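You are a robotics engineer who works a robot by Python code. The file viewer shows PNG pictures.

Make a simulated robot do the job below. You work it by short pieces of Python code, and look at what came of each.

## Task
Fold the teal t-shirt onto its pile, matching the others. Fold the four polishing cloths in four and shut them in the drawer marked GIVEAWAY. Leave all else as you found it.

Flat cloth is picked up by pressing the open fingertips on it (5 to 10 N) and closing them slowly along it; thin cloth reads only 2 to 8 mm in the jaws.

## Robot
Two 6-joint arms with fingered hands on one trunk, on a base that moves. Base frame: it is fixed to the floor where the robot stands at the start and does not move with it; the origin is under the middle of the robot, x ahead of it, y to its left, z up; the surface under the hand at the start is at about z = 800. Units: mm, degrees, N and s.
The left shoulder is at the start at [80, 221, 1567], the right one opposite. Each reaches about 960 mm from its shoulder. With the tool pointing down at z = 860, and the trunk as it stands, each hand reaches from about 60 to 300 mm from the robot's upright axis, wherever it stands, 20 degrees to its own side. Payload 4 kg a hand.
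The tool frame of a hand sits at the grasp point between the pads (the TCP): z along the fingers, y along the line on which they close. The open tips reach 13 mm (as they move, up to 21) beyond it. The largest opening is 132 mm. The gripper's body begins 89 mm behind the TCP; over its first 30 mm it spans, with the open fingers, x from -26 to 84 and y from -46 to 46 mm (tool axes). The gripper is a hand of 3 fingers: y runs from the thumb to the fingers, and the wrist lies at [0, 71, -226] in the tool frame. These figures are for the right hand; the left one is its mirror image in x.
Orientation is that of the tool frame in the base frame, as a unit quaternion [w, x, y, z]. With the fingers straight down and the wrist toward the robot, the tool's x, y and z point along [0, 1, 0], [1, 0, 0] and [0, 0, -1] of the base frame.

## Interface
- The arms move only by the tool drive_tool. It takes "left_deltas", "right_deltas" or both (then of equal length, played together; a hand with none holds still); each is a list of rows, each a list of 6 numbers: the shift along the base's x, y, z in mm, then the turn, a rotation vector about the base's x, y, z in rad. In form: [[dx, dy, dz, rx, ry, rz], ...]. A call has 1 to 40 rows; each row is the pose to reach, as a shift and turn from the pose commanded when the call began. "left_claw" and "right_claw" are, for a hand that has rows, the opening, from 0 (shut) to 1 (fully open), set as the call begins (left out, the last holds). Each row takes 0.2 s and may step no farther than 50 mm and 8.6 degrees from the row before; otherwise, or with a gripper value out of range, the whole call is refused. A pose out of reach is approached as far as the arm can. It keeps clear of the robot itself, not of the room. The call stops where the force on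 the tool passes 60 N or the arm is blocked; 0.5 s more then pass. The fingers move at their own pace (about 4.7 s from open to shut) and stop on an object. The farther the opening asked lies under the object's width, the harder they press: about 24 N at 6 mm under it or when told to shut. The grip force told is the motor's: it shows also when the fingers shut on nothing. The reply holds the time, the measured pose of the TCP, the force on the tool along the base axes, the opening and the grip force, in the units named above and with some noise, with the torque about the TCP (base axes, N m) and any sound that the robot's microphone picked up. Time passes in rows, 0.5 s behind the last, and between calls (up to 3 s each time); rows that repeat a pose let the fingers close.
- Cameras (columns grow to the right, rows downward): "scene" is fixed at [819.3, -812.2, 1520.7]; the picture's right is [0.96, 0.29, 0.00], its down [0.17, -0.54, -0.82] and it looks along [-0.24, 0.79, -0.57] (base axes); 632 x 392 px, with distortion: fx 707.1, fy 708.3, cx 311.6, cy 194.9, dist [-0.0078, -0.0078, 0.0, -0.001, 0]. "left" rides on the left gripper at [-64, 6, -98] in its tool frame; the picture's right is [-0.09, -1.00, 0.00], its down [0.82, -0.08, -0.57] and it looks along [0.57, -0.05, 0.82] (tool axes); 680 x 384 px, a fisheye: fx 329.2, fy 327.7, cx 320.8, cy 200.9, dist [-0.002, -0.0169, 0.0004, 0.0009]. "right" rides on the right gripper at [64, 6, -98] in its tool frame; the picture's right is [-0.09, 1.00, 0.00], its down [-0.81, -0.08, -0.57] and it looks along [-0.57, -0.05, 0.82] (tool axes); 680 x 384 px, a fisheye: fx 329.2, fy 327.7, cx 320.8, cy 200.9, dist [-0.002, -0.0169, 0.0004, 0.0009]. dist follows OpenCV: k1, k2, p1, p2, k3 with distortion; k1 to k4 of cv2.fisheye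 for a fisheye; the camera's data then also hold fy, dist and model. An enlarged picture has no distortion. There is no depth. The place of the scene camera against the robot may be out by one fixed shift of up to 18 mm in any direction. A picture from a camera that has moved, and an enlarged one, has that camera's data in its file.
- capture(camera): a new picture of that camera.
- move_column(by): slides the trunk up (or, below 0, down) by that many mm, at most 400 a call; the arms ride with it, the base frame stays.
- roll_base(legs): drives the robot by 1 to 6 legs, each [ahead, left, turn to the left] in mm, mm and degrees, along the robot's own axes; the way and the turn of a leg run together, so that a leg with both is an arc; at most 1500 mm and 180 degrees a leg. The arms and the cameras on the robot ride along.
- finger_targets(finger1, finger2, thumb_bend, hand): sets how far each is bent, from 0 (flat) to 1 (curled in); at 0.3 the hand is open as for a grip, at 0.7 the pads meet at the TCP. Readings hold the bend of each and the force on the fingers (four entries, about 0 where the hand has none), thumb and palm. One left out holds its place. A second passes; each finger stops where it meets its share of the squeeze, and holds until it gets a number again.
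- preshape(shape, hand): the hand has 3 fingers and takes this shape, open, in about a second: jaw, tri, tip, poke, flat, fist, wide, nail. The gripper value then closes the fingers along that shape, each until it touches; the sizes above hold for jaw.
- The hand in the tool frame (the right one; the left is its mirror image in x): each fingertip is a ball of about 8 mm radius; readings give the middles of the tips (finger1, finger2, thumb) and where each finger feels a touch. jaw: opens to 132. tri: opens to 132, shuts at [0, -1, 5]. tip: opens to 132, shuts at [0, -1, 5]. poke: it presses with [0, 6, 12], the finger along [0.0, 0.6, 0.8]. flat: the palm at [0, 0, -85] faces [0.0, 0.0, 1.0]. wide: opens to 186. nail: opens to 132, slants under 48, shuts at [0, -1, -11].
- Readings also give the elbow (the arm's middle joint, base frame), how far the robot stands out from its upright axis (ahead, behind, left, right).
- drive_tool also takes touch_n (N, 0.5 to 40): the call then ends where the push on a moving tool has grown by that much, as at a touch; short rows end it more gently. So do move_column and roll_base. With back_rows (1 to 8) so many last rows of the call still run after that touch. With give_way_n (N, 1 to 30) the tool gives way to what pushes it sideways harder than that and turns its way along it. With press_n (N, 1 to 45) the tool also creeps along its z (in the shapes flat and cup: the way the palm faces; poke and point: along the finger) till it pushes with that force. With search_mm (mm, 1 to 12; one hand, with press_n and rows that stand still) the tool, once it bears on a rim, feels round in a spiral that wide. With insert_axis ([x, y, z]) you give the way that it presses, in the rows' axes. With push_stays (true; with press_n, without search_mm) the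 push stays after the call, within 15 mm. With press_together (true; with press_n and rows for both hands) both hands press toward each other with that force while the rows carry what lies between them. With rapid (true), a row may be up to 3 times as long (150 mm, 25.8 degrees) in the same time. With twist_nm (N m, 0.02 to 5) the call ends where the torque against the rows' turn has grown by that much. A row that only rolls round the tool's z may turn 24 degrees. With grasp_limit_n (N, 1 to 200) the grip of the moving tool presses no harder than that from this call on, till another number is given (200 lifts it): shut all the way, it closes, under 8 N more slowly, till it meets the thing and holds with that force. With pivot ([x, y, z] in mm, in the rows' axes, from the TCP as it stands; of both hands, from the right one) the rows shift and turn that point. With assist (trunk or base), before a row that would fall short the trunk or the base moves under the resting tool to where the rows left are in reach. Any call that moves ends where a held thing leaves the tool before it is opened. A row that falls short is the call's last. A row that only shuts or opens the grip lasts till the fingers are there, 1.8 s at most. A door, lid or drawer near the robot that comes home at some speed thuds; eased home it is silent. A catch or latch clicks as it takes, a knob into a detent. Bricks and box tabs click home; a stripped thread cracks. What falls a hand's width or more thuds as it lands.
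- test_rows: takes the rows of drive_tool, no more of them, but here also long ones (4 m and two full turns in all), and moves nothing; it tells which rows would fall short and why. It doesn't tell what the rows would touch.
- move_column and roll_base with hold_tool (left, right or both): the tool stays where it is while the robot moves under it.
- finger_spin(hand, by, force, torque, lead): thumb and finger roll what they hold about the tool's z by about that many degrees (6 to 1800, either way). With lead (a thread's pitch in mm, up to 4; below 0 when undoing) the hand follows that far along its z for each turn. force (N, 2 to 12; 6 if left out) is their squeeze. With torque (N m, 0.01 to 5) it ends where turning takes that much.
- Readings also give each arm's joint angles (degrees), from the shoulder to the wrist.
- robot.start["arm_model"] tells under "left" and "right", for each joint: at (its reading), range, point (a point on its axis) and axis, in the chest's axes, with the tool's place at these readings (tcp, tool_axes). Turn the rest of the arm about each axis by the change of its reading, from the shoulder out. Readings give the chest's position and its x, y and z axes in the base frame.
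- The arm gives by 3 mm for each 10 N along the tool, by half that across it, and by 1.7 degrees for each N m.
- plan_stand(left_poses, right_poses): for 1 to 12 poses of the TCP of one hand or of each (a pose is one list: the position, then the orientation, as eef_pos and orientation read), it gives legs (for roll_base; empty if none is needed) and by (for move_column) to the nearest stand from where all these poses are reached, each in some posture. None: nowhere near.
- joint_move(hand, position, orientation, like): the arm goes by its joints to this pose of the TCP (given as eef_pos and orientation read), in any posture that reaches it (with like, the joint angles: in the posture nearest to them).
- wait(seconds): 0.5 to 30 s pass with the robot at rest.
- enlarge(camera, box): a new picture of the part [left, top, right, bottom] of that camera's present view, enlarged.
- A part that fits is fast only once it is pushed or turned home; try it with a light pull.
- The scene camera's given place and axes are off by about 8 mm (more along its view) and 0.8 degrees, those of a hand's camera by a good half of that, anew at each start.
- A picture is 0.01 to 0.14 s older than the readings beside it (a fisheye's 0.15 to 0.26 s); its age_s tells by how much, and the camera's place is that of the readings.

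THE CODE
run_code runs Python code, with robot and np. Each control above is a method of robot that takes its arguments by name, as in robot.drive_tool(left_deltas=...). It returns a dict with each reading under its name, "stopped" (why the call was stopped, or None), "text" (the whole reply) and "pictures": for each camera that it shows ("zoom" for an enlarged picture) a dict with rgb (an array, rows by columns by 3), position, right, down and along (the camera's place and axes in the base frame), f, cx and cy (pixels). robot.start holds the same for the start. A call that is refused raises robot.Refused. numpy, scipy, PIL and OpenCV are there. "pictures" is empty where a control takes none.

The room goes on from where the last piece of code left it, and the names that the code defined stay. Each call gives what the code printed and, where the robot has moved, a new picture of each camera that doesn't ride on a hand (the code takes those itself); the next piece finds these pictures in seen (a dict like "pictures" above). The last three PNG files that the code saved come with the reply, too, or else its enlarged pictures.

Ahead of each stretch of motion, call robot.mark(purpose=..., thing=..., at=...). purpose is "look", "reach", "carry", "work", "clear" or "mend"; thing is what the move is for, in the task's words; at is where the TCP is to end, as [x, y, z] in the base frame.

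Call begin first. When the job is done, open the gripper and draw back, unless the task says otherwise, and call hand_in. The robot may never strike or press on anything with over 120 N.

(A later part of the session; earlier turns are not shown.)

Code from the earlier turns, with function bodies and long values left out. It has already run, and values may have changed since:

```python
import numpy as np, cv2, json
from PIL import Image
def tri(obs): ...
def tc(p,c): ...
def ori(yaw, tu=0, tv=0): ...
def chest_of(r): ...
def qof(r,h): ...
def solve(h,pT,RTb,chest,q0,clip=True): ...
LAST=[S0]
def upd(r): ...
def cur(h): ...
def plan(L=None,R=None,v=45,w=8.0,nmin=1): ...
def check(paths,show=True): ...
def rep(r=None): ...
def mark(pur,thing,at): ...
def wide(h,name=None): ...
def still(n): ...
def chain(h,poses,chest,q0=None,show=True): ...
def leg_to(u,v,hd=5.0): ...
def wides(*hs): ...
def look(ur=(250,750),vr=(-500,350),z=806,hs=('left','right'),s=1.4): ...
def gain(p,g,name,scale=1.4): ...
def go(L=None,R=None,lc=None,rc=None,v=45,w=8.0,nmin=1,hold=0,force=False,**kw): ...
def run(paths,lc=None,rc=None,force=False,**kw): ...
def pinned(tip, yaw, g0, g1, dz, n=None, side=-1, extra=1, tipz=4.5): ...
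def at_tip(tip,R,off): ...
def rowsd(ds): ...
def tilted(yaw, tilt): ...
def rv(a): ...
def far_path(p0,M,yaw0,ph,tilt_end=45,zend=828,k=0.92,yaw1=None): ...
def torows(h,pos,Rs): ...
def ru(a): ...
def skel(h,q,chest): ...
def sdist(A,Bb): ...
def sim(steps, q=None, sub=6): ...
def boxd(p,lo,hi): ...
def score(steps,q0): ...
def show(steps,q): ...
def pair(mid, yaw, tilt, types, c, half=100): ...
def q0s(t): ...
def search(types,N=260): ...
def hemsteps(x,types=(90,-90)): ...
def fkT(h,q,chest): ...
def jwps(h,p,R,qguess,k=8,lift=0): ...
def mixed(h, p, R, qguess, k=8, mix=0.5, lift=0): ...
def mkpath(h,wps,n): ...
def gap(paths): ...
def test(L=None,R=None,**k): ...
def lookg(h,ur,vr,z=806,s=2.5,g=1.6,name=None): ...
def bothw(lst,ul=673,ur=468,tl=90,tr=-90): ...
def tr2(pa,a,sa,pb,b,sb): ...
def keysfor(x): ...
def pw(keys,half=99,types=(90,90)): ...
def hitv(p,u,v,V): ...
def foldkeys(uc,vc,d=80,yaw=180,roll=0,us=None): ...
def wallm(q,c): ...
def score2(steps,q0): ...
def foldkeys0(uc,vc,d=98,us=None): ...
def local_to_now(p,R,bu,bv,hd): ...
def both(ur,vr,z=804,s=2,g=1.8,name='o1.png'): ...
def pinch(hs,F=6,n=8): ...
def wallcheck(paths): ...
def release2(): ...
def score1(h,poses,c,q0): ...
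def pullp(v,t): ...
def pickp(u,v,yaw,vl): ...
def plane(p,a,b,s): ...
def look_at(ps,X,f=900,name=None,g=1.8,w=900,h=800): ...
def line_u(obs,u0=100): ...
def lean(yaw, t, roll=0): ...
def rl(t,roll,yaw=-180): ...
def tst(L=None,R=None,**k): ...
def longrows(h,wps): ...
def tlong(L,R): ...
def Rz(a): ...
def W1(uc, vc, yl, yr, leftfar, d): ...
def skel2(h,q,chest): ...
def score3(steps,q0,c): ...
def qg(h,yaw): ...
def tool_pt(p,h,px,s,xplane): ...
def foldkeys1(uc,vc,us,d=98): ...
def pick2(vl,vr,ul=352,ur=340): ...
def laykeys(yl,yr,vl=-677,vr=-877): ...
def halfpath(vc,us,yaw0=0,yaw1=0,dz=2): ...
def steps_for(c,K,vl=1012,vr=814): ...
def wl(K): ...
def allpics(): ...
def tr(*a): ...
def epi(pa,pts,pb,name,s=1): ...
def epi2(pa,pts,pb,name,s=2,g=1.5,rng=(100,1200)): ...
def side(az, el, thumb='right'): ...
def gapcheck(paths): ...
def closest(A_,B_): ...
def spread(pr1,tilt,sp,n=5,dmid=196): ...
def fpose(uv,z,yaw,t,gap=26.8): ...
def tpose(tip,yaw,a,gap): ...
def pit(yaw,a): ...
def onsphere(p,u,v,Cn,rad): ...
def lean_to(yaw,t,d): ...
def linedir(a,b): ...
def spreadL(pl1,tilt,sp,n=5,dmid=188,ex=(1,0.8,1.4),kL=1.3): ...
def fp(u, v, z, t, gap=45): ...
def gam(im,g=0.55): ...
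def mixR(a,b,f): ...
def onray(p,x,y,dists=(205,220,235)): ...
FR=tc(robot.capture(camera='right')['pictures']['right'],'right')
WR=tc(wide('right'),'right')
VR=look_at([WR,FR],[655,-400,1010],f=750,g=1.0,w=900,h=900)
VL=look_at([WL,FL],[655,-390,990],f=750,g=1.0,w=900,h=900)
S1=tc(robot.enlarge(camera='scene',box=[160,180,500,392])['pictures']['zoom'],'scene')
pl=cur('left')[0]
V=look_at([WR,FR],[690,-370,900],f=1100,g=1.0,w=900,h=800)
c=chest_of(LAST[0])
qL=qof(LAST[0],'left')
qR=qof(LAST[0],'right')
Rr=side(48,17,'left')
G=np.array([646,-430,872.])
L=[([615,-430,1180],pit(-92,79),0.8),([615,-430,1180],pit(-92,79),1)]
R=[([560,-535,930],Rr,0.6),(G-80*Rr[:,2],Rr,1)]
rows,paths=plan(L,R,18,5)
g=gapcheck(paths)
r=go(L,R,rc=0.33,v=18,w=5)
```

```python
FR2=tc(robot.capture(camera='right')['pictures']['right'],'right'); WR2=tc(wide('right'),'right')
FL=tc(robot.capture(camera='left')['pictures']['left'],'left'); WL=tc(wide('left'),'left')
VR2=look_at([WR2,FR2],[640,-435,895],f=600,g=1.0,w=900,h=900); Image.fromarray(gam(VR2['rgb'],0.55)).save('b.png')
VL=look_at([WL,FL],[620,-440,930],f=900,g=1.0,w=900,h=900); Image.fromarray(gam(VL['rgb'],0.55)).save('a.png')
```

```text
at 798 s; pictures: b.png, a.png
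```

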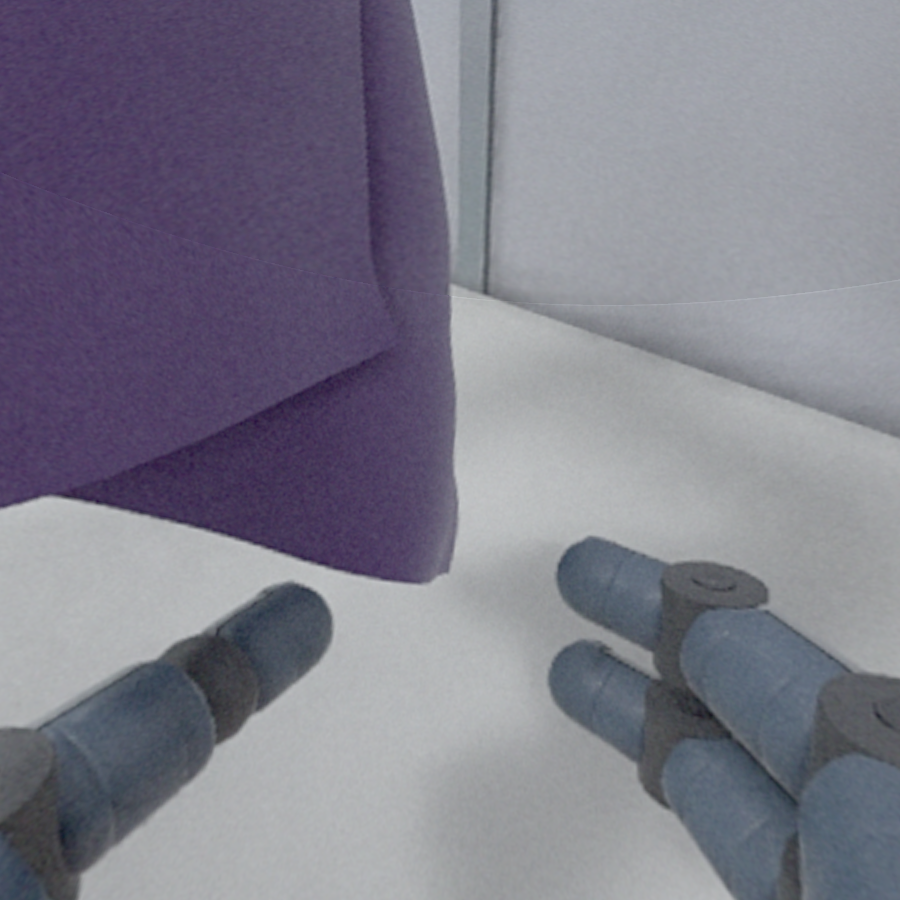

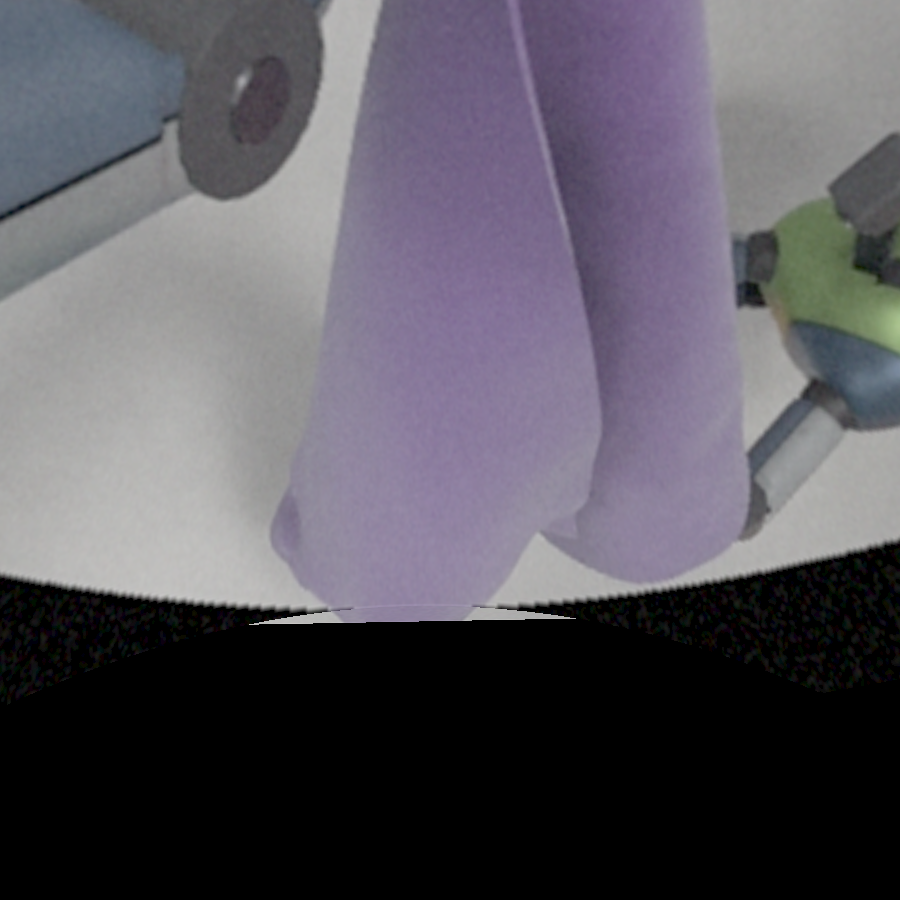

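```python
pl2=cur('left')[0]; Z=Rz(3)
Vo=dict(VR); Vo['position']=pl2+Z@(VR['position']-pl); 
for k in('right','down','along'): Vo[k]=Z@VR[k]
tr((Vo,467,670),(VR2,440,578)); tr((Vo,408,596),(VR2,395,343)); tr((Vo,400,657),(VR2,270,550))
pl=pl2; onray(VR2,440,578,(290,310,330))
```

```text
[ 616.1 -466.6  892.1] [8.1 8.1]
[ 593.3 -472.5  951.5] [3.1 3.1]
[ 550.6 -535.4  981. ] [5.4 5.4]
   290 [array([ 605., -474.,  895.])]
   310 [array([ 619., -455.,  873.])]
   330 [array([ 633., -439.,  852.])]
at 798 s; pictures: none, as the robot has not moved
```

```python
p=cur('right')[0]+[6,4,-24]
r=go(R=[(p,side(48,15,'left'))],v=12,w=4)
FR3=tc(robot.capture(camera='right')['pictures']['right'],'right'); WR3=tc(wide('right'),'right')
VR3=look_at([WR3,FR3],[630,-445,865],f=1000,g=1.0,w=900,h=700); Image.fromarray(gam(VR3['rgb'],0.55)).save('b.png')
VR2=look_at([WR2,FR2],[630,-445,865],f=1000,g=1.0,w=900,h=700); Image.fromarray(gam(VR2['rgb'],0.55)).save('a.png')
```

```text
t 799.7 stopped None base [85.0, -413.2, 4.1] chest [89.2, -412.5, 1515.6]
  left [ 612.8 -429.5 1181.4] y ['-0.01', '-0.19', '0.98'] z ['-0.04', '-0.98', '-0.19'] F [4.3, -1.0, -2.9] gap 0.0 grip 20.4 q [  -2.   20.   97.   42. -110.  -72.]
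  right [ 600.2 -483.   870.7] y ['0.75', '-0.66', '0.00'] z ['0.64', '0.72', '-0.26'] F [-0.7, -3.4, 1.2] gap 41.9 grip 0.0 q [  7.  14.  40.  77. -89. -27.]
at 800 s; pictures: scene, b.png, a.png
```

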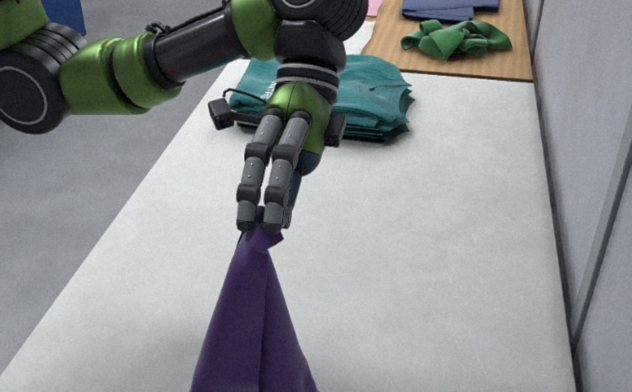

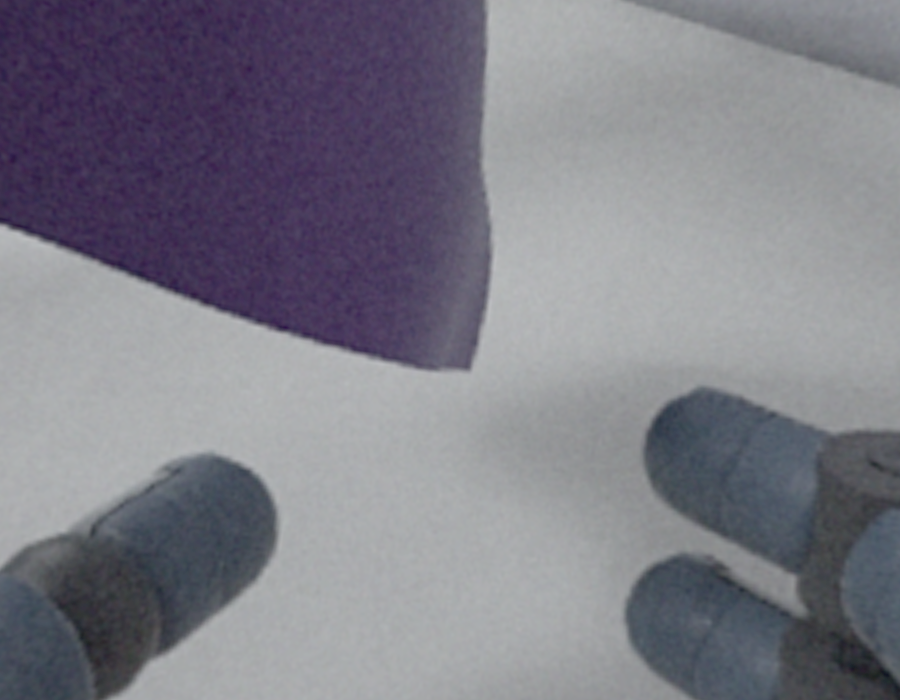

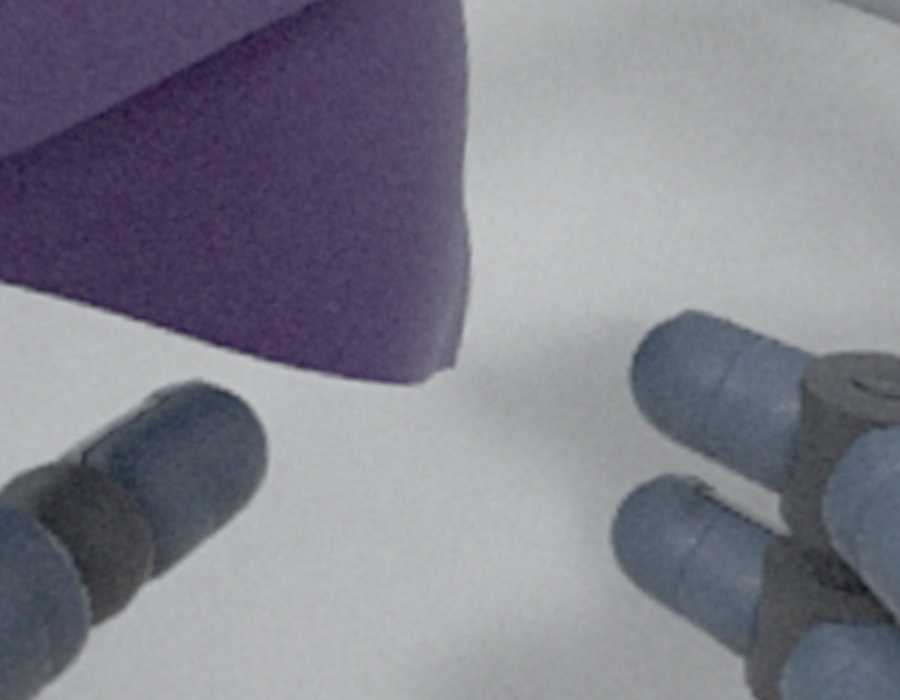

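```python
tr((VR2,455,367),(VR3,470,370))
Rr=side(46,14,'left')
r=go(R=[([618,-458,858],Rr),([630,-443,860],Rr),([630,-442,877],Rr)],v=12,w=4)
FR3=tc(robot.capture(camera='right')['pictures']['right'],'right'); WR3=tc(wide('right'),'right')
VR4=look_at([WR3,FR3],[633,-440,875],f=700,g=1.0,w=900,h=700); Image.fromarray(gam(VR4['rgb'],0.55)).save('b.png')
```

```text
[ 630.6 -447.5  862.3] [1.2 1.2]
t 802.2 stopped None base [85.0, -413.2, 4.2] chest [89.8, -412.3, 1515.1]
  left [ 613.7 -429.5 1181.5] y ['-0.01', '-0.19', '0.98'] z ['-0.04', '-0.98', '-0.19'] F [4.2, -1.7, -3.2] gap 0.0 grip 19.9 q [  -2.   20.   97.   42. -110.  -72.]
  right [ 630.4 -442.5  876.9] y ['0.72', '-0.69', '-0.00'] z ['0.67', '0.70', '-0.24'] F [-1.0, -2.6, 0.1] gap 41.9 grip 0.1 q [  0.  18.  34.  83. -82. -28.]
at 802 s; pictures: scene, b.png
```

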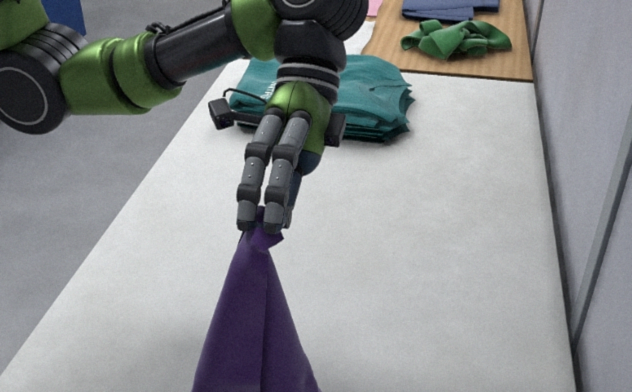

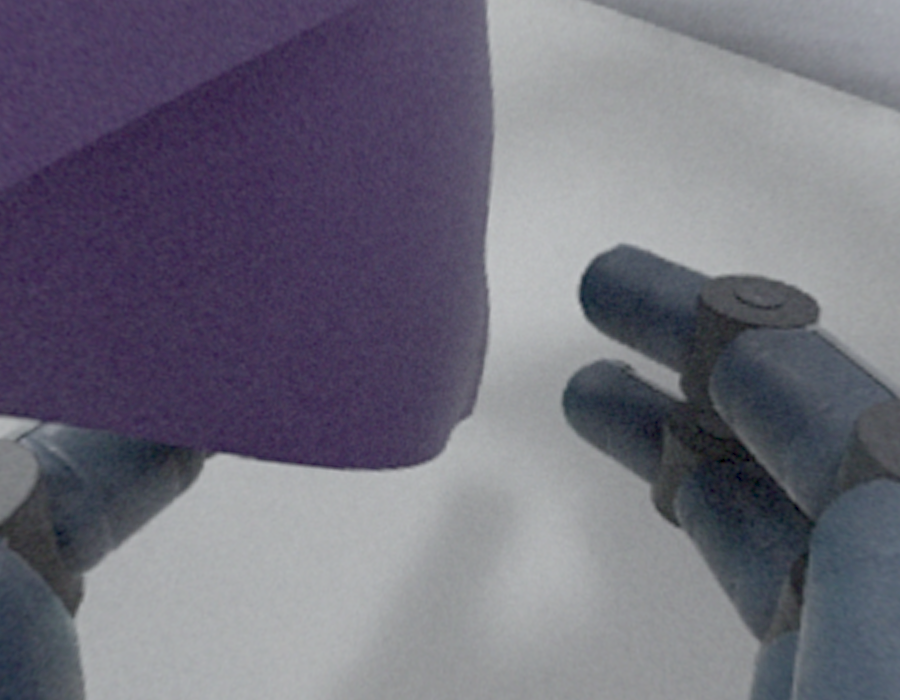

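```python
r=upd(robot.drive_tool(right_deltas=still(8),right_claw=0,grasp_limit_n=20)); rep(r); print(r['right_fingertips'])
FR3=tc(robot.capture(camera='right')['pictures']['right'],'right'); WR3=tc(wide('right'),'right')
VR4=look_at([WR3,FR3],[633,-440,875],f=700,g=1.0,w=900,h=700); Image.fromarray(gam(VR4['rgb'],0.55)).save('b.png')
pl,Rl0=cur('left'); pr,Rr0=cur('right'); print(np.linalg.norm(pl-pr))
def arcs(pl1,Rl1,Rr1,d,th1=90,n=5,du=15):
    L=[];R=[]
    for i in range(1,n+1):
        f=i/n; th=np.radians(2.5+(th1-2.5)*f); P=pl+(np.array(pl1)-pl)*np.array([f,f,f**1.5])
        L.append((P,mixR(Rl0,Rl1,f),f)); R.append((P+[du,-d*np.sin(th),-d*np.cos(th)],mixR(Rr0,Rr1,f),f))
    return L,R
L,R=arcs([630,-240,1110],pit(-45,72),pit(25,70),298)
rows,paths=plan(L,R,28,5); print(gapcheck(paths),wallcheck(paths)); check(paths); print(tst(L,R,v=28,w=5))
```

```text
t 805.5 stopped None base [85.0, -413.2, 4.2] chest [89.4, -412.3, 1515.1]
  left [ 613.3 -429.5 1181.6] y ['-0.01', '-0.19', '0.98'] z ['-0.04', '-0.98', '-0.19'] F [4.0, -1.6, -3.4] gap 0.0 grip 20.3 q [  -2.   20.   97.   42. -110.  -72.]
  right [ 630.2 -441.8  876.9] y ['0.72', '-0.69', '-0.01'] z ['0.67', '0.70', '-0.24'] F [-1.1, -3.0, 0.4] gap 0.0 grip 19.5 q [  0.  18.  34.  83. -82. -28.]
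[[11.2, 3.7, 6.0], [-12.3, 3.5, 6.7], [-0.5, -4.1, 5.7]]
305.4163387901832
183.09949473477792 348
left n 19 max err 0 min margin 5 q min [  -1.    1.   96.   27. -110.  -72.] max [ 16.  20. 113.  42. -96. -52.] end [ 16.   1. 113.  27. -96. -52.]
right n 19 max err 0 min margin 28 q min [ -5.  -2.  34.  10. -87. -28.] max [  9.  19. 117.  81. -82. -19.] end [ -5.  -2. 117.  10. -87. -19.]
every row is in reach
at 807 s; pictures: scene, b.png
```

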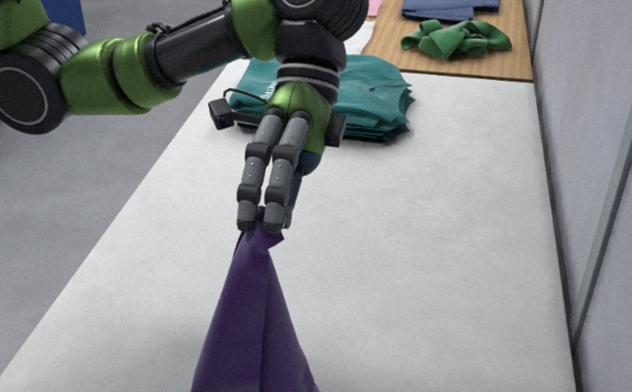

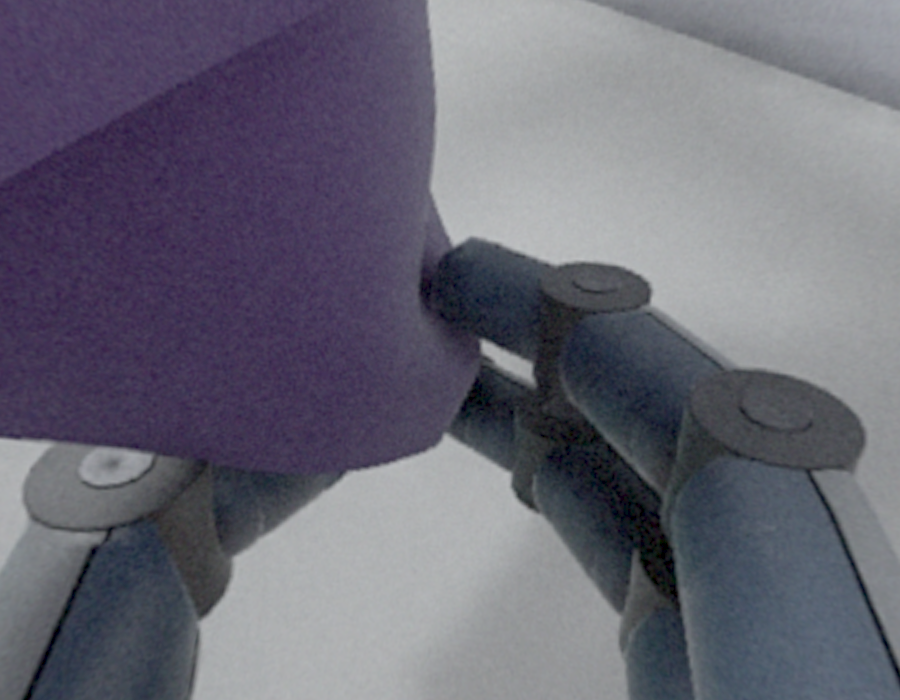

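```python
for Rl1 in (side(-70,18,'left'),mixR(pit(-70,75),side(-70,18,'left'),0.7)):
    L,R=arcs([640,-290,1085],Rl1,ori(0,66),296,th1=95)
    rows,paths=plan(L,R,28,5); print(gapcheck(paths),wallcheck(paths)); check(paths); print(tst(L,R,v=28,w=5))
```

```text
182.25010187796252 347
left n 20 max err 0 min margin 6 q min [  -1.   -1.   96.   33. -109. -166.] max [ 14.  20. 107.  62. -47. -74.] end [  14.   -1.   99.   62.  -47. -166.]
right n 20 max err 0 min margin 23 q min [-10.  -2.  36.  -4. -92. -27.] max [  9.  18. 118.  81. -81.   8.] end [-10.   0. 118.  -4. -92.   8.]
every row is in reach
182.2379710003823 347
left n 19 max err 0 min margin 6 q min [  -1.    1.   96.   33. -109. -129.] max [ 13.  20. 106.  42. -59. -74.] end [  13.    1.  102.   42.  -59. -129.]
right n 19 max err 0 min margin 23 q min [-10.  -2.  36.  -4. -92. -27.] max [  9.  18. 118.  81. -81.   8.] end [-10.   0. 118.  -4. -92.   8.]
every row is in reach
at 807 s; pictures: scene
```

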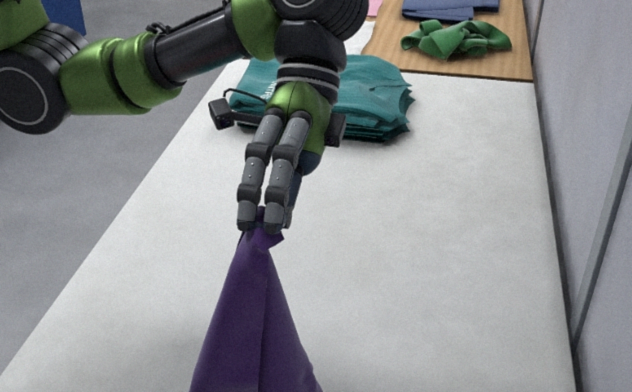

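```python
L,R=arcs([640,-200,1085],mixR(pit(-70,75),side(-70,18,'left'),0.7),ori(0,66),296,th1=95)
rows,paths=plan(L,R,28,5); g=gapcheck(paths); print(g); check(paths); assert g>15
mark('mend','purple polishing cloth',R[-1][0])
r=go(L,R,v=26,w=5); print(r['left_fingertips'],r['right_fingertips'])
S1=tc(robot.enlarge(camera='scene',box=[140,130,500,392])['pictures']['zoom'],'scene'); Image.fromarray(gam(S1['rgb'],0.6)).resize((int(S1['rgb'].shape[1]*1.7),int(S1['rgb'].shape[0]*1.7)),Image.LANCZOS).save('c.png')
FL=tc(robot.capture(camera='left')['pictures']['left'],'left'); WL=tc(wide('left'),'left')
FR=tc(robot.capture(camera='right')['pictures']['right'],'right'); WR=tc(wide('right'),'right')
VL=look_at([WL,FL],[645,-330,1030],f=450,g=1.0,w=900,h=800); Image.fromarray(gam(VL['rgb'],0.55)).save('a.png')
VR=look_at([WR,FR],[655,-440,1030],f=350,g=1.0,w=900,h=800); Image.fromarray(gam(VR['rgb'],0.55)).save('b.png')
```

```text
182.2086525455228
left n 19 max err 0 min margin 6 q min [  -1.    6.   96.   36. -109. -139.] max [ 25.  20. 104.  49. -67. -74.] end [  25.    6.   97.   49.  -67. -139.]
right n 19 max err 0 min margin 22 q min [-23.  -2.  36. -10. -93. -27.] max [  4.  18. 114.  81. -78.  20.] end [-23.   4. 114. -10. -93.  20.]
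t 812.2 stopped None base [85.0, -413.2, 4.2] chest [88.3, -411.5, 1515.1]
  left [ 639.9 -200.9 1084.8] y ['-0.79', '-0.42', '0.44'] z ['0.32', '-0.90', '-0.29'] F [3.4, -2.1, -1.6] gap 0.0 grip 19.7 q [  26.    5.   98.   49.  -67. -138.]
  right [ 655.3 -496.1 1110.8] y ['0.40', '-0.00', '0.92'] z ['0.91', '-0.01', '-0.40'] F [-1.2, -0.7, -0.1] gap 0.0 grip 20.6 q [-24.   3. 114. -10. -93.  20.]
[[-12.3, 0.6, 6.4], [12.3, 4.3, 6.2], [-0.2, -5.7, 3.7]] [[11.6, 5.7, 5.3], [-12.3, 3.9, 7.3], [-0.2, -1.2, 4.4]]
at 813 s; pictures: scene, c.png, a.png, b.png
```

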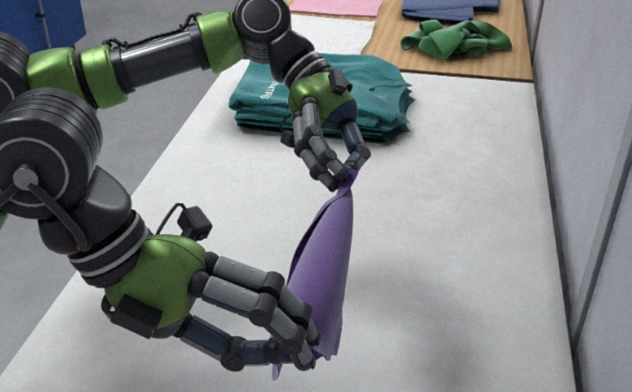

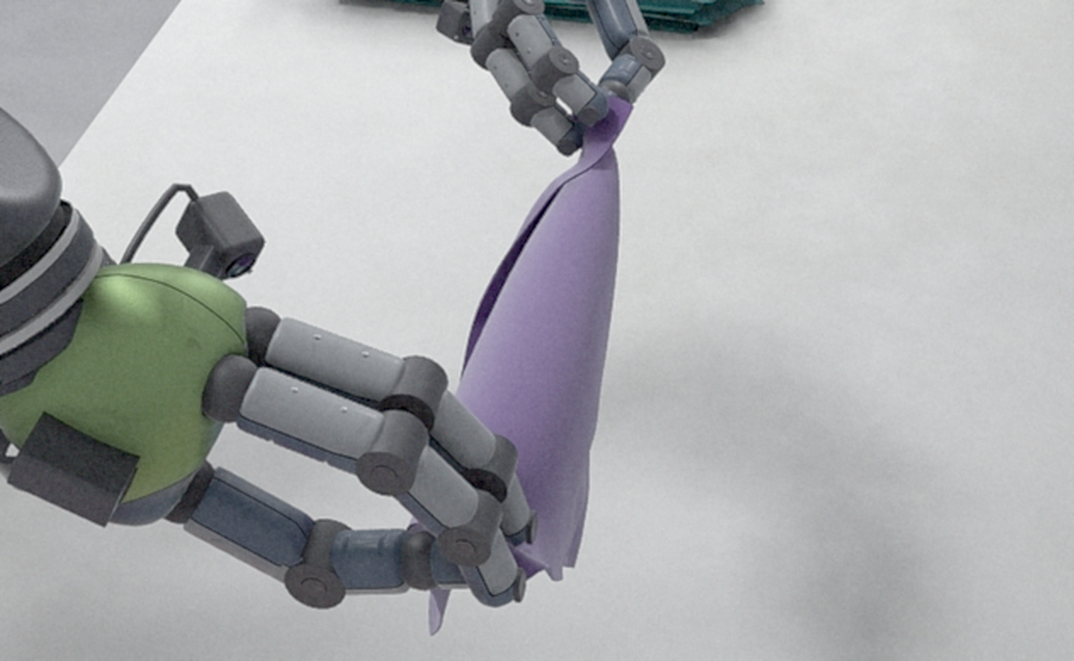

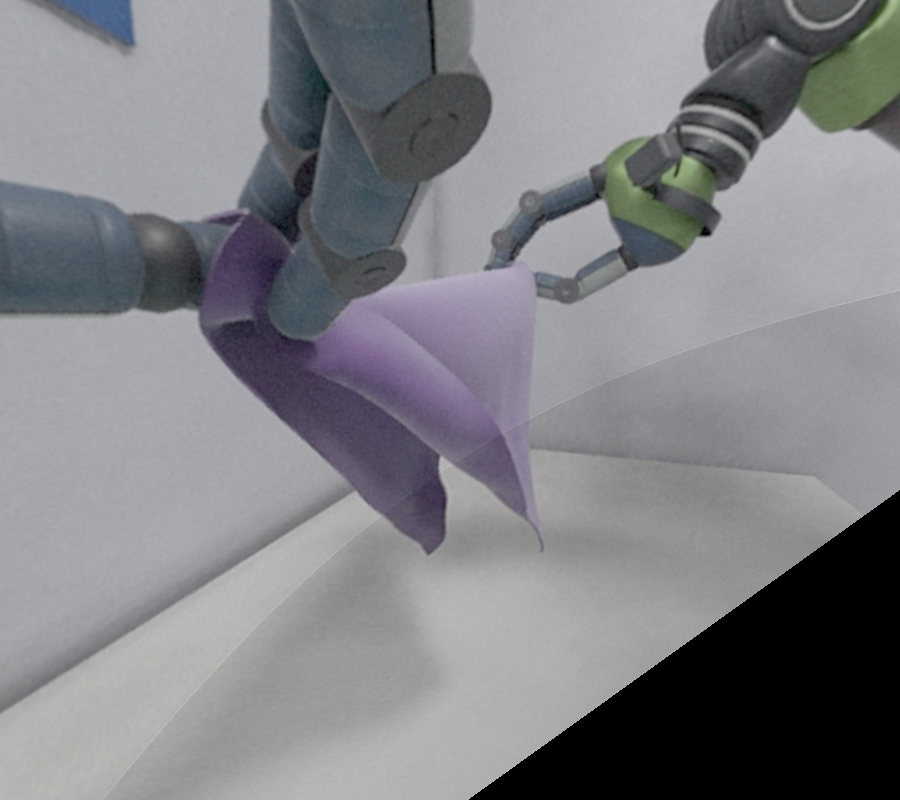

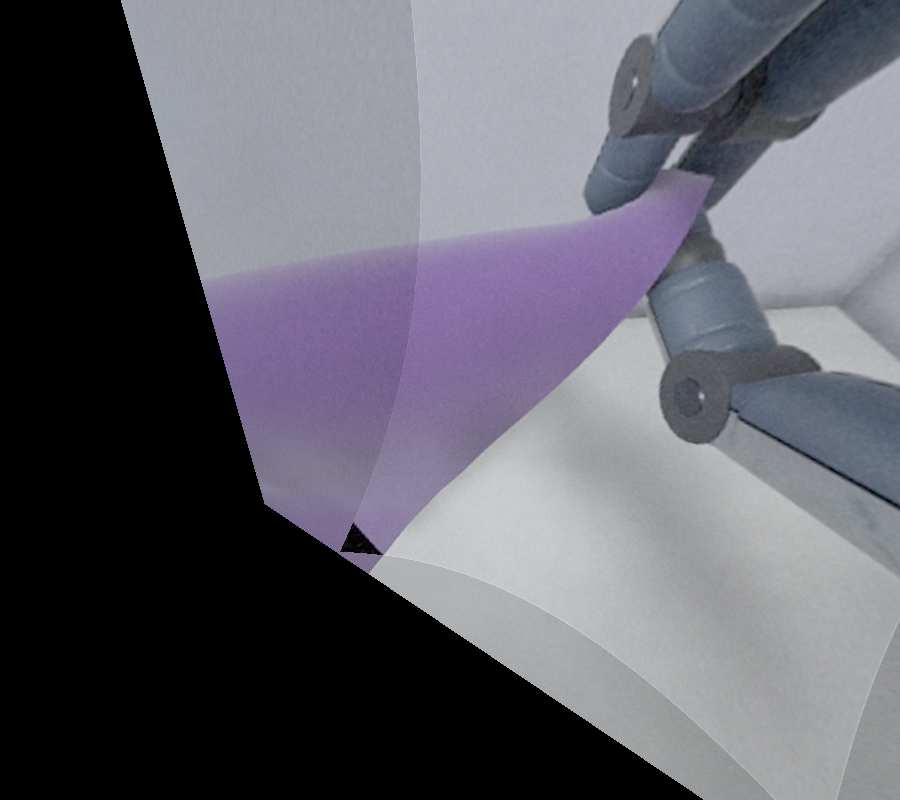

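```python
Rl0=cur('left')[1]
LA=[([642,-225,1030],Rl0),([645,-275,965],Rl0)]
RA=[([658,-465,1140],pit(-18,68)),([660,-430,1168],pit(-36,70))]
LA=[(p,R_,t) for (p,R_),t in zip(LA,(1,2))]; RA=[(p,R_,t) for (p,R_),t in zip(RA,(1,2))]
rows,paths=plan(LA,RA,20,5); g=gapcheck(paths); print(g); check(paths); print(np.linalg.norm(paths['left'][0]-paths['right'][0],axis=1).round()); assert g>15
mark('mend','purple polishing cloth',[660,-410,1172])
r=go(LA,RA,v=20,w=5); print(r['left_fingertips'],r['right_fingertips'])
Rl1=side(-5,17,'right')
LB=[([644,-270,966],Rl0,2),([615,-235,975],mixR(Rl0,Rl1,0.2),5),([545,-270,990],mixR(Rl0,Rl1,0.65),10),([520,-350,1000],Rl1,15)]
RB=[([660,-428,1169],pit(-38,70),2),([660,-418,1171],pit(-48,70),5),([660,-410,1172],pit(-62,69),10),([660,-410,1172],pit(-62,69),15)]
rows,paths=plan(LB,RB,30,8.3); g=gapcheck(paths); print(g); check(paths); print(tst(LB,RB,v=30,w=8.3))
```

```text
160.16866950375277
left n 11 max err 0 min margin 23 q min [  15.    4.   79.   49.  -66. -149.] max [  25.    6.   96.   54.  -47. -139.] end [  15.    4.   79.   54.  -47. -149.]
right n 11 max err 0 min margin 8 q min [ -41.    4.   95.  -30. -107.   22.] max [-24.  23. 113. -11. -93.  64.] end [ -41.   23.   95.  -30. -107.   64.]
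[294. 288. 281. 273. 267. 262. 258. 255. 254. 255. 256.]
t 815.2 stopped None base [85.0, -413.2, 4.2] chest [88.7, -410.8, 1515.1]
  left [ 644.6 -274.9  965.2] y ['-0.79', '-0.42', '0.44'] z ['0.32', '-0.90', '-0.29'] F [3.5, -1.0, -1.5] gap 0.0 grip 20.0 q [  15.    3.   80.   54.  -47. -149.]
  right [ 659.5 -429.5 1167.3] y ['0.28', '-0.20', '0.94'] z ['0.76', '-0.55', '-0.34'] F [-0.9, -0.6, -0.4] gap 0.0 grip 20.0 q [ -41.   22.   96.  -31. -108.   63.]
[[-12.3, 0.6, 6.4], [12.3, 4.3, 6.2], [-0.2, -5.7, 3.7]] [[11.4, 6.4, 5.6], [-12.4, 4.2, 5.9], [-0.2, -1.2, 4.4]]
74.16987928741258
left n 31 max err 0 min margin 22 q min [ -18.  -28.   77.   54.  -65. -150.] max [ 24.   4. 107.  82. -27.  14.] end [-18. -27. 107.  82. -27.  14.]
right n 31 max err 0 min margin 2 q min [ -43.   23.   71.  -32. -113.   64.] max [ -41.   38.   95.  -30. -107.   92.] end [ -42.   38.   71.  -31. -113.   92.]
every row is in reach
at 816 s; pictures: scene
```

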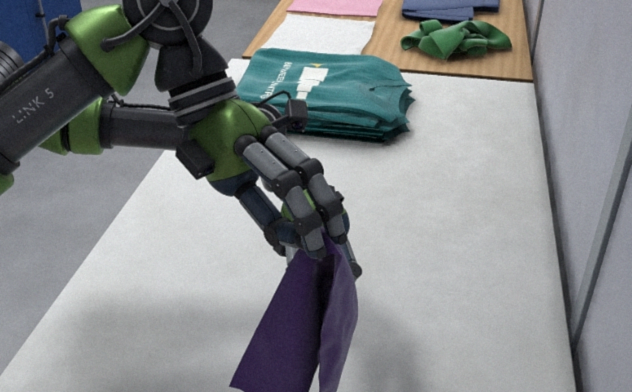

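```python
mark('reach','purple polishing cloth',[600,-420,980])
r=go(LB,RB,lc=0.25,v=30,w=8.3); print(r['right_fingertips'])
```

```text
t 822.3 stopped None base [85.0, -413.2, 4.2] chest [87.8, -410.8, 1515.1]
  left [ 520.  -349.6 1000.6] y ['0.09', '1.00', '0.01'] z ['0.95', '-0.09', '-0.29'] F [1.3, -0.3, 2.4] gap 33.8 grip 0.1 q [-18. -28. 108.  81. -27.  14.]
  right [ 660.7 -409.4 1172.8] y ['0.17', '-0.31', '0.93'] z ['0.44', '-0.82', '-0.36'] F [-0.4, 0.6, 0.5] gap 0.0 grip 19.8 q [ -42.   38.   72.  -31. -113.   92.]
[[11.4, 6.4, 5.6], [-12.4, 4.2, 5.9], [-0.1, -1.7, 3.1]]
at 822 s; pictures: scene
```

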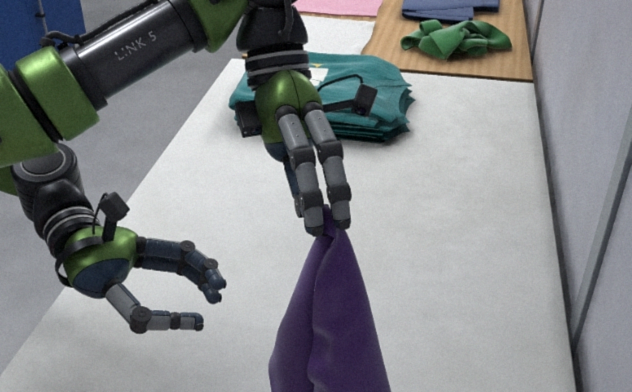

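```python
S1=tc(robot.enlarge(camera='scene',box=[150,190,470,392])['pictures']['zoom'],'scene'); Image.fromarray(gam(S1['rgb'],0.6)).resize((int(S1['rgb'].shape[1]*1.6),int(S1['rgb'].shape[0]*1.6)),Image.LANCZOS).save('c.png')
FL=tc(robot.capture(camera='left')['pictures']['left'],'left'); WL=tc(wide('left'),'left')
FR=tc(robot.capture(camera='right')['pictures']['right'],'right'); WR=tc(wide('right'),'right')
VL=look_at([WL,FL],[640,-415,990],f=650,g=1.0,w=900,h=900); Image.fromarray(gam(VL['rgb'],0.55)).save('a.png')
VR=look_at([WR,FR],[640,-415,980],f=800,g=1.0,w=900,h=900); Image.fromarray(gam(VR['rgb'],0.55)).save('b.png')
```

```text
at 823 s; pictures: c.png, a.png, b.png
```

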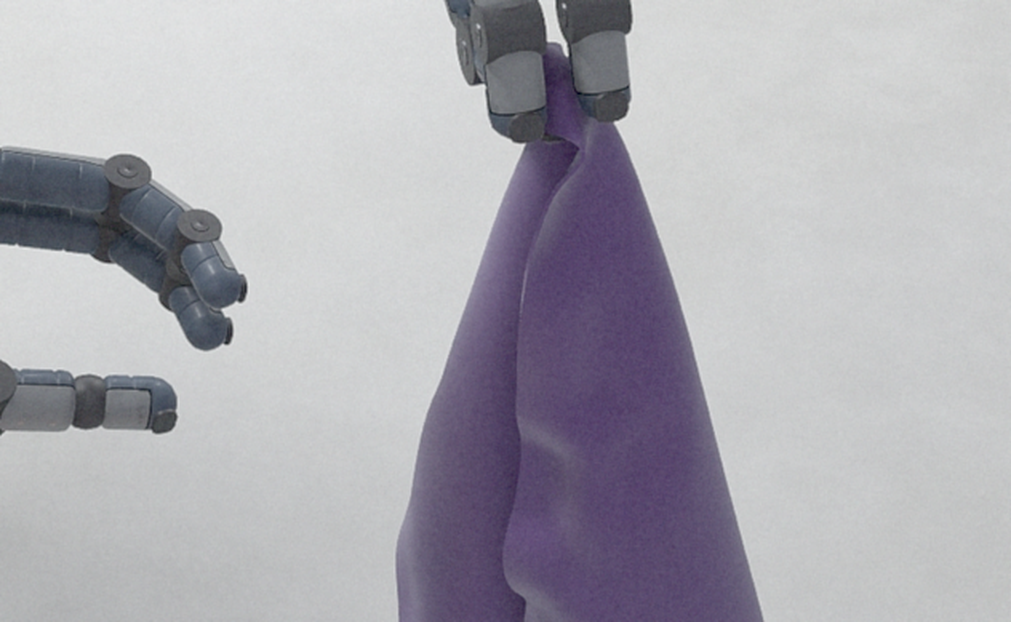

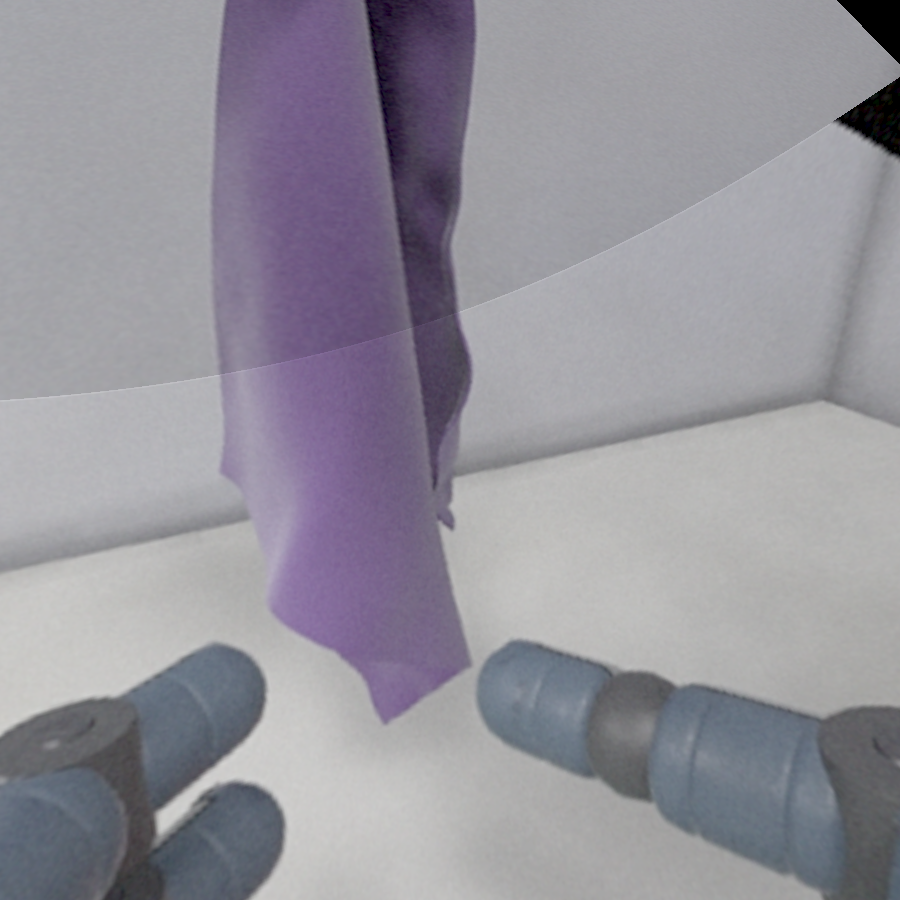

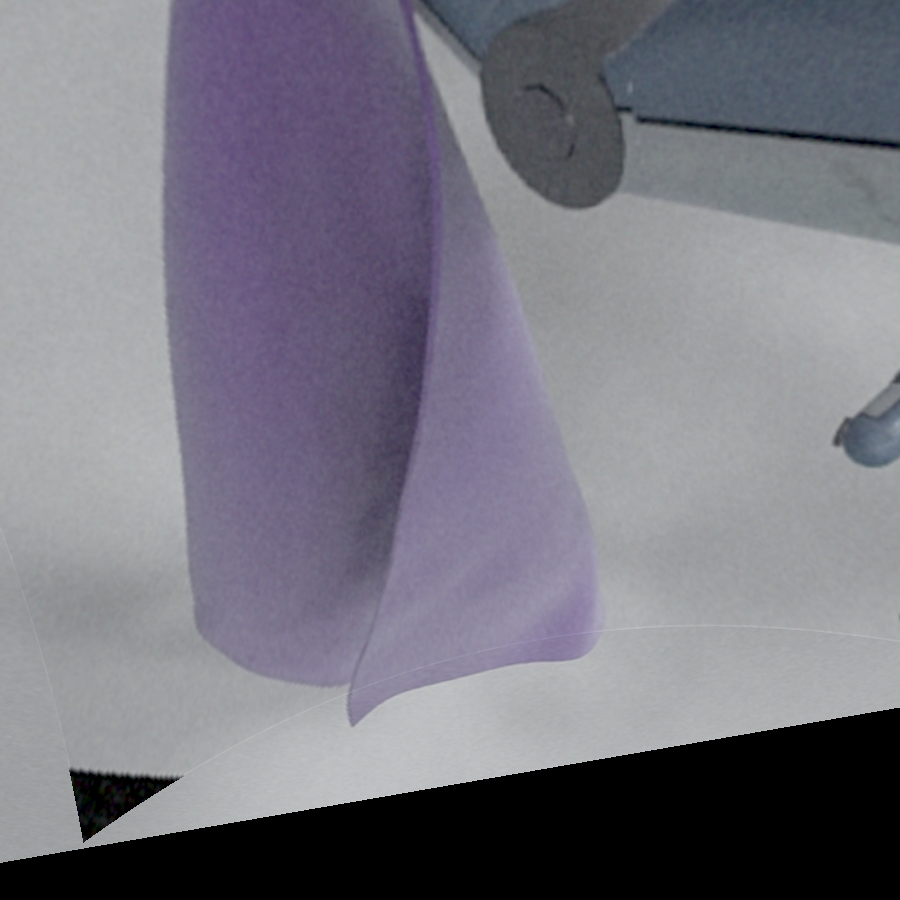

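```python
C4=tr((VR,353,727),(VL,222,473)); pr=cur('right')[0]; print('from grip',np.linalg.norm(C4-pr).round())
cvL=np.array([(222,473),(238,484),(250,520),(262,565),(269,603),(285,622),(340,652)],float); dense=np.vstack([np.linspace(a,b,40) for a,b in zip(cvL[:-1],cvL[1:])])
for p in [(370,709),(390,696),(450,680),(520,663),(585,655)]:
    res=[tri([(VR,*p),(VL,*q)]) for q in dense]; e=np.array([np.max(r_[1]) for r_ in res]); i=e.argmin(); print(p,res[i][0].round(),dense[i].round(),e[i].round(1))
pl=pr
print('body hem'); 
for p in [(345,686),(280,678),(200,632)]: onray(VR,*p,(240,260,280))
print('bottom'); onray(VL,387,723,(310,325)); onray(VL,470,663,(290,310))
print('C2'); onray(VL,452,528,(225,240))
VRz=look_at([WR,FR],C4+[0,-10,20],f=1800,g=1.0,w=900,h=800); Image.fromarray(gam(VRz['rgb'],0.6)).save('b.png')
```

```text
[ 689.3 -340.1  973.7] [1. 1.]
from grip 213.0
(370, 709) [ 686. -350.  934.] [261. 560.] 0.0
(390, 696) [ 677. -347.  963.] [246. 509.] 0.0
(450, 680) [ 660. -343.  984.] [233. 481.] 0.0
(520, 663) [ 637. -345.  966.] [260. 557.] 0.0
(585, 655) [ 616. -344.  963.] [269. 603.] 0.5
body hem
   240 [array([ 692., -358.,  940.])]
   260 [array([ 693., -363.,  919.])]
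   280 [array([ 695., -368.,  898.])]
   240 [array([ 712., -366.,  942.])]
   260 [array([ 715., -371.,  922.])]
   280 [array([ 718., -377.,  901.])]
   240 [array([ 735., -387.,  946.])]
   260 [array([ 740., -394.,  926.])]
   280 [array([ 744., -401.,  906.])]
bottom
   310 [array([ 646., -388.,  864.])]
   325 [array([ 660., -393.,  848.])]
   290 [array([ 645., -427.,  884.])]
   310 [array([ 664., -436.,  864.])]
C2
   225 [array([ 654., -422.,  948.])]
   240 [array([ 675., -432.,  934.])]
at 823 s; pictures: b.png
```

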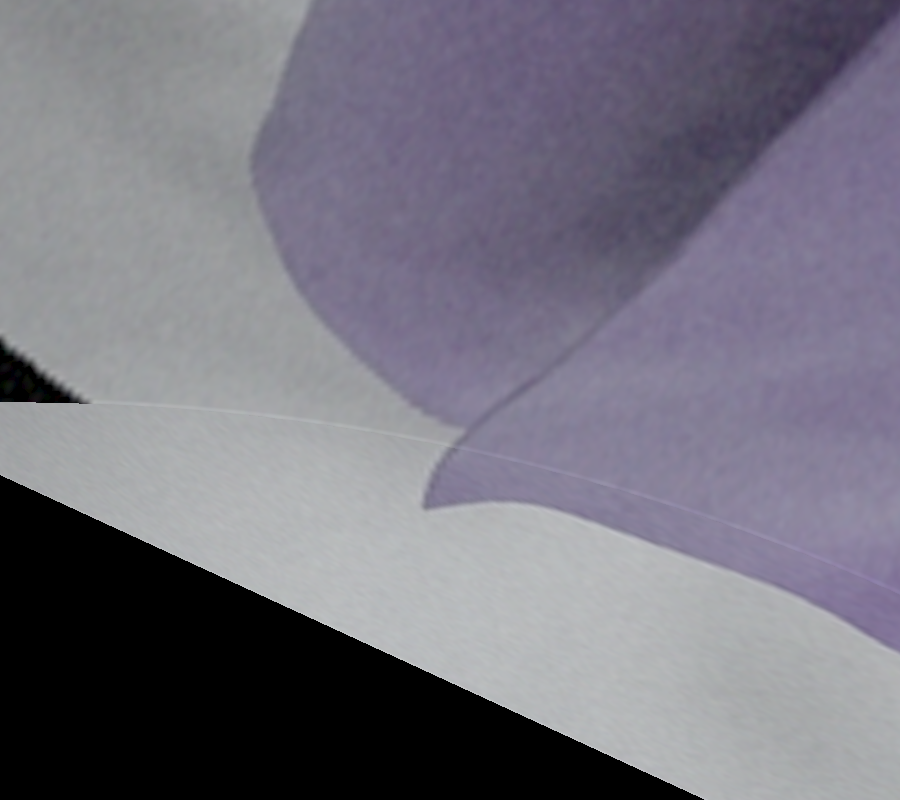

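```python
import inspect
pl_=tc(robot.capture(camera='left')['pictures']['left'],'left') if False else None
r=robot.capture(camera='left'); print(r.keys()); print(r['text'][:1500])
```

```text
dict_keys(['stopped', 'text', 'taken', 'pictures'])
taken
at 823 s; pictures: none, as the robot has not moved
```

```python
from PIL import Image
pl=wide('left'); 
pL=tc(robot.capture(camera='left')['pictures']['left'],'left')
pR=tc(robot.capture(camera='right')['pictures']['right'],'right')
Image.fromarray(gam(pL['rgb'])).resize((1360,768),Image.LANCZOS).save('a.png')
Image.fromarray(gam(pR['rgb'])).resize((1360,768),Image.LANCZOS).save('b.png')
ps=robot.capture(camera='scene')['pictures']['scene']
Image.fromarray(ps['rgb']).resize((1264,784),Image.LANCZOS).save('c.png')
print(cur('left'),cur('right')); print(qof(LAST[0],'left'),qof(LAST[0],'right'))
```

```text
(array([ 520. , -349.6, 1000.6]), array([[-0.3,  0.1,  1. ],
       [ 0. ,  1. , -0.1],
       [-1. ,  0. , -0.3]])) (array([ 660.7, -409.4, 1172.8]), array([[ 0.9,  0.2,  0.4],
       [ 0.5, -0.3, -0.8],
       [ 0. ,  0.9, -0.4]]))
[-18.1 -28.  107.7  81.3 -26.9  13.8] [ -42.5   37.8   71.7  -31.1 -113.2   91.8]
at 823 s; pictures: a.png, b.png, c.png
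```

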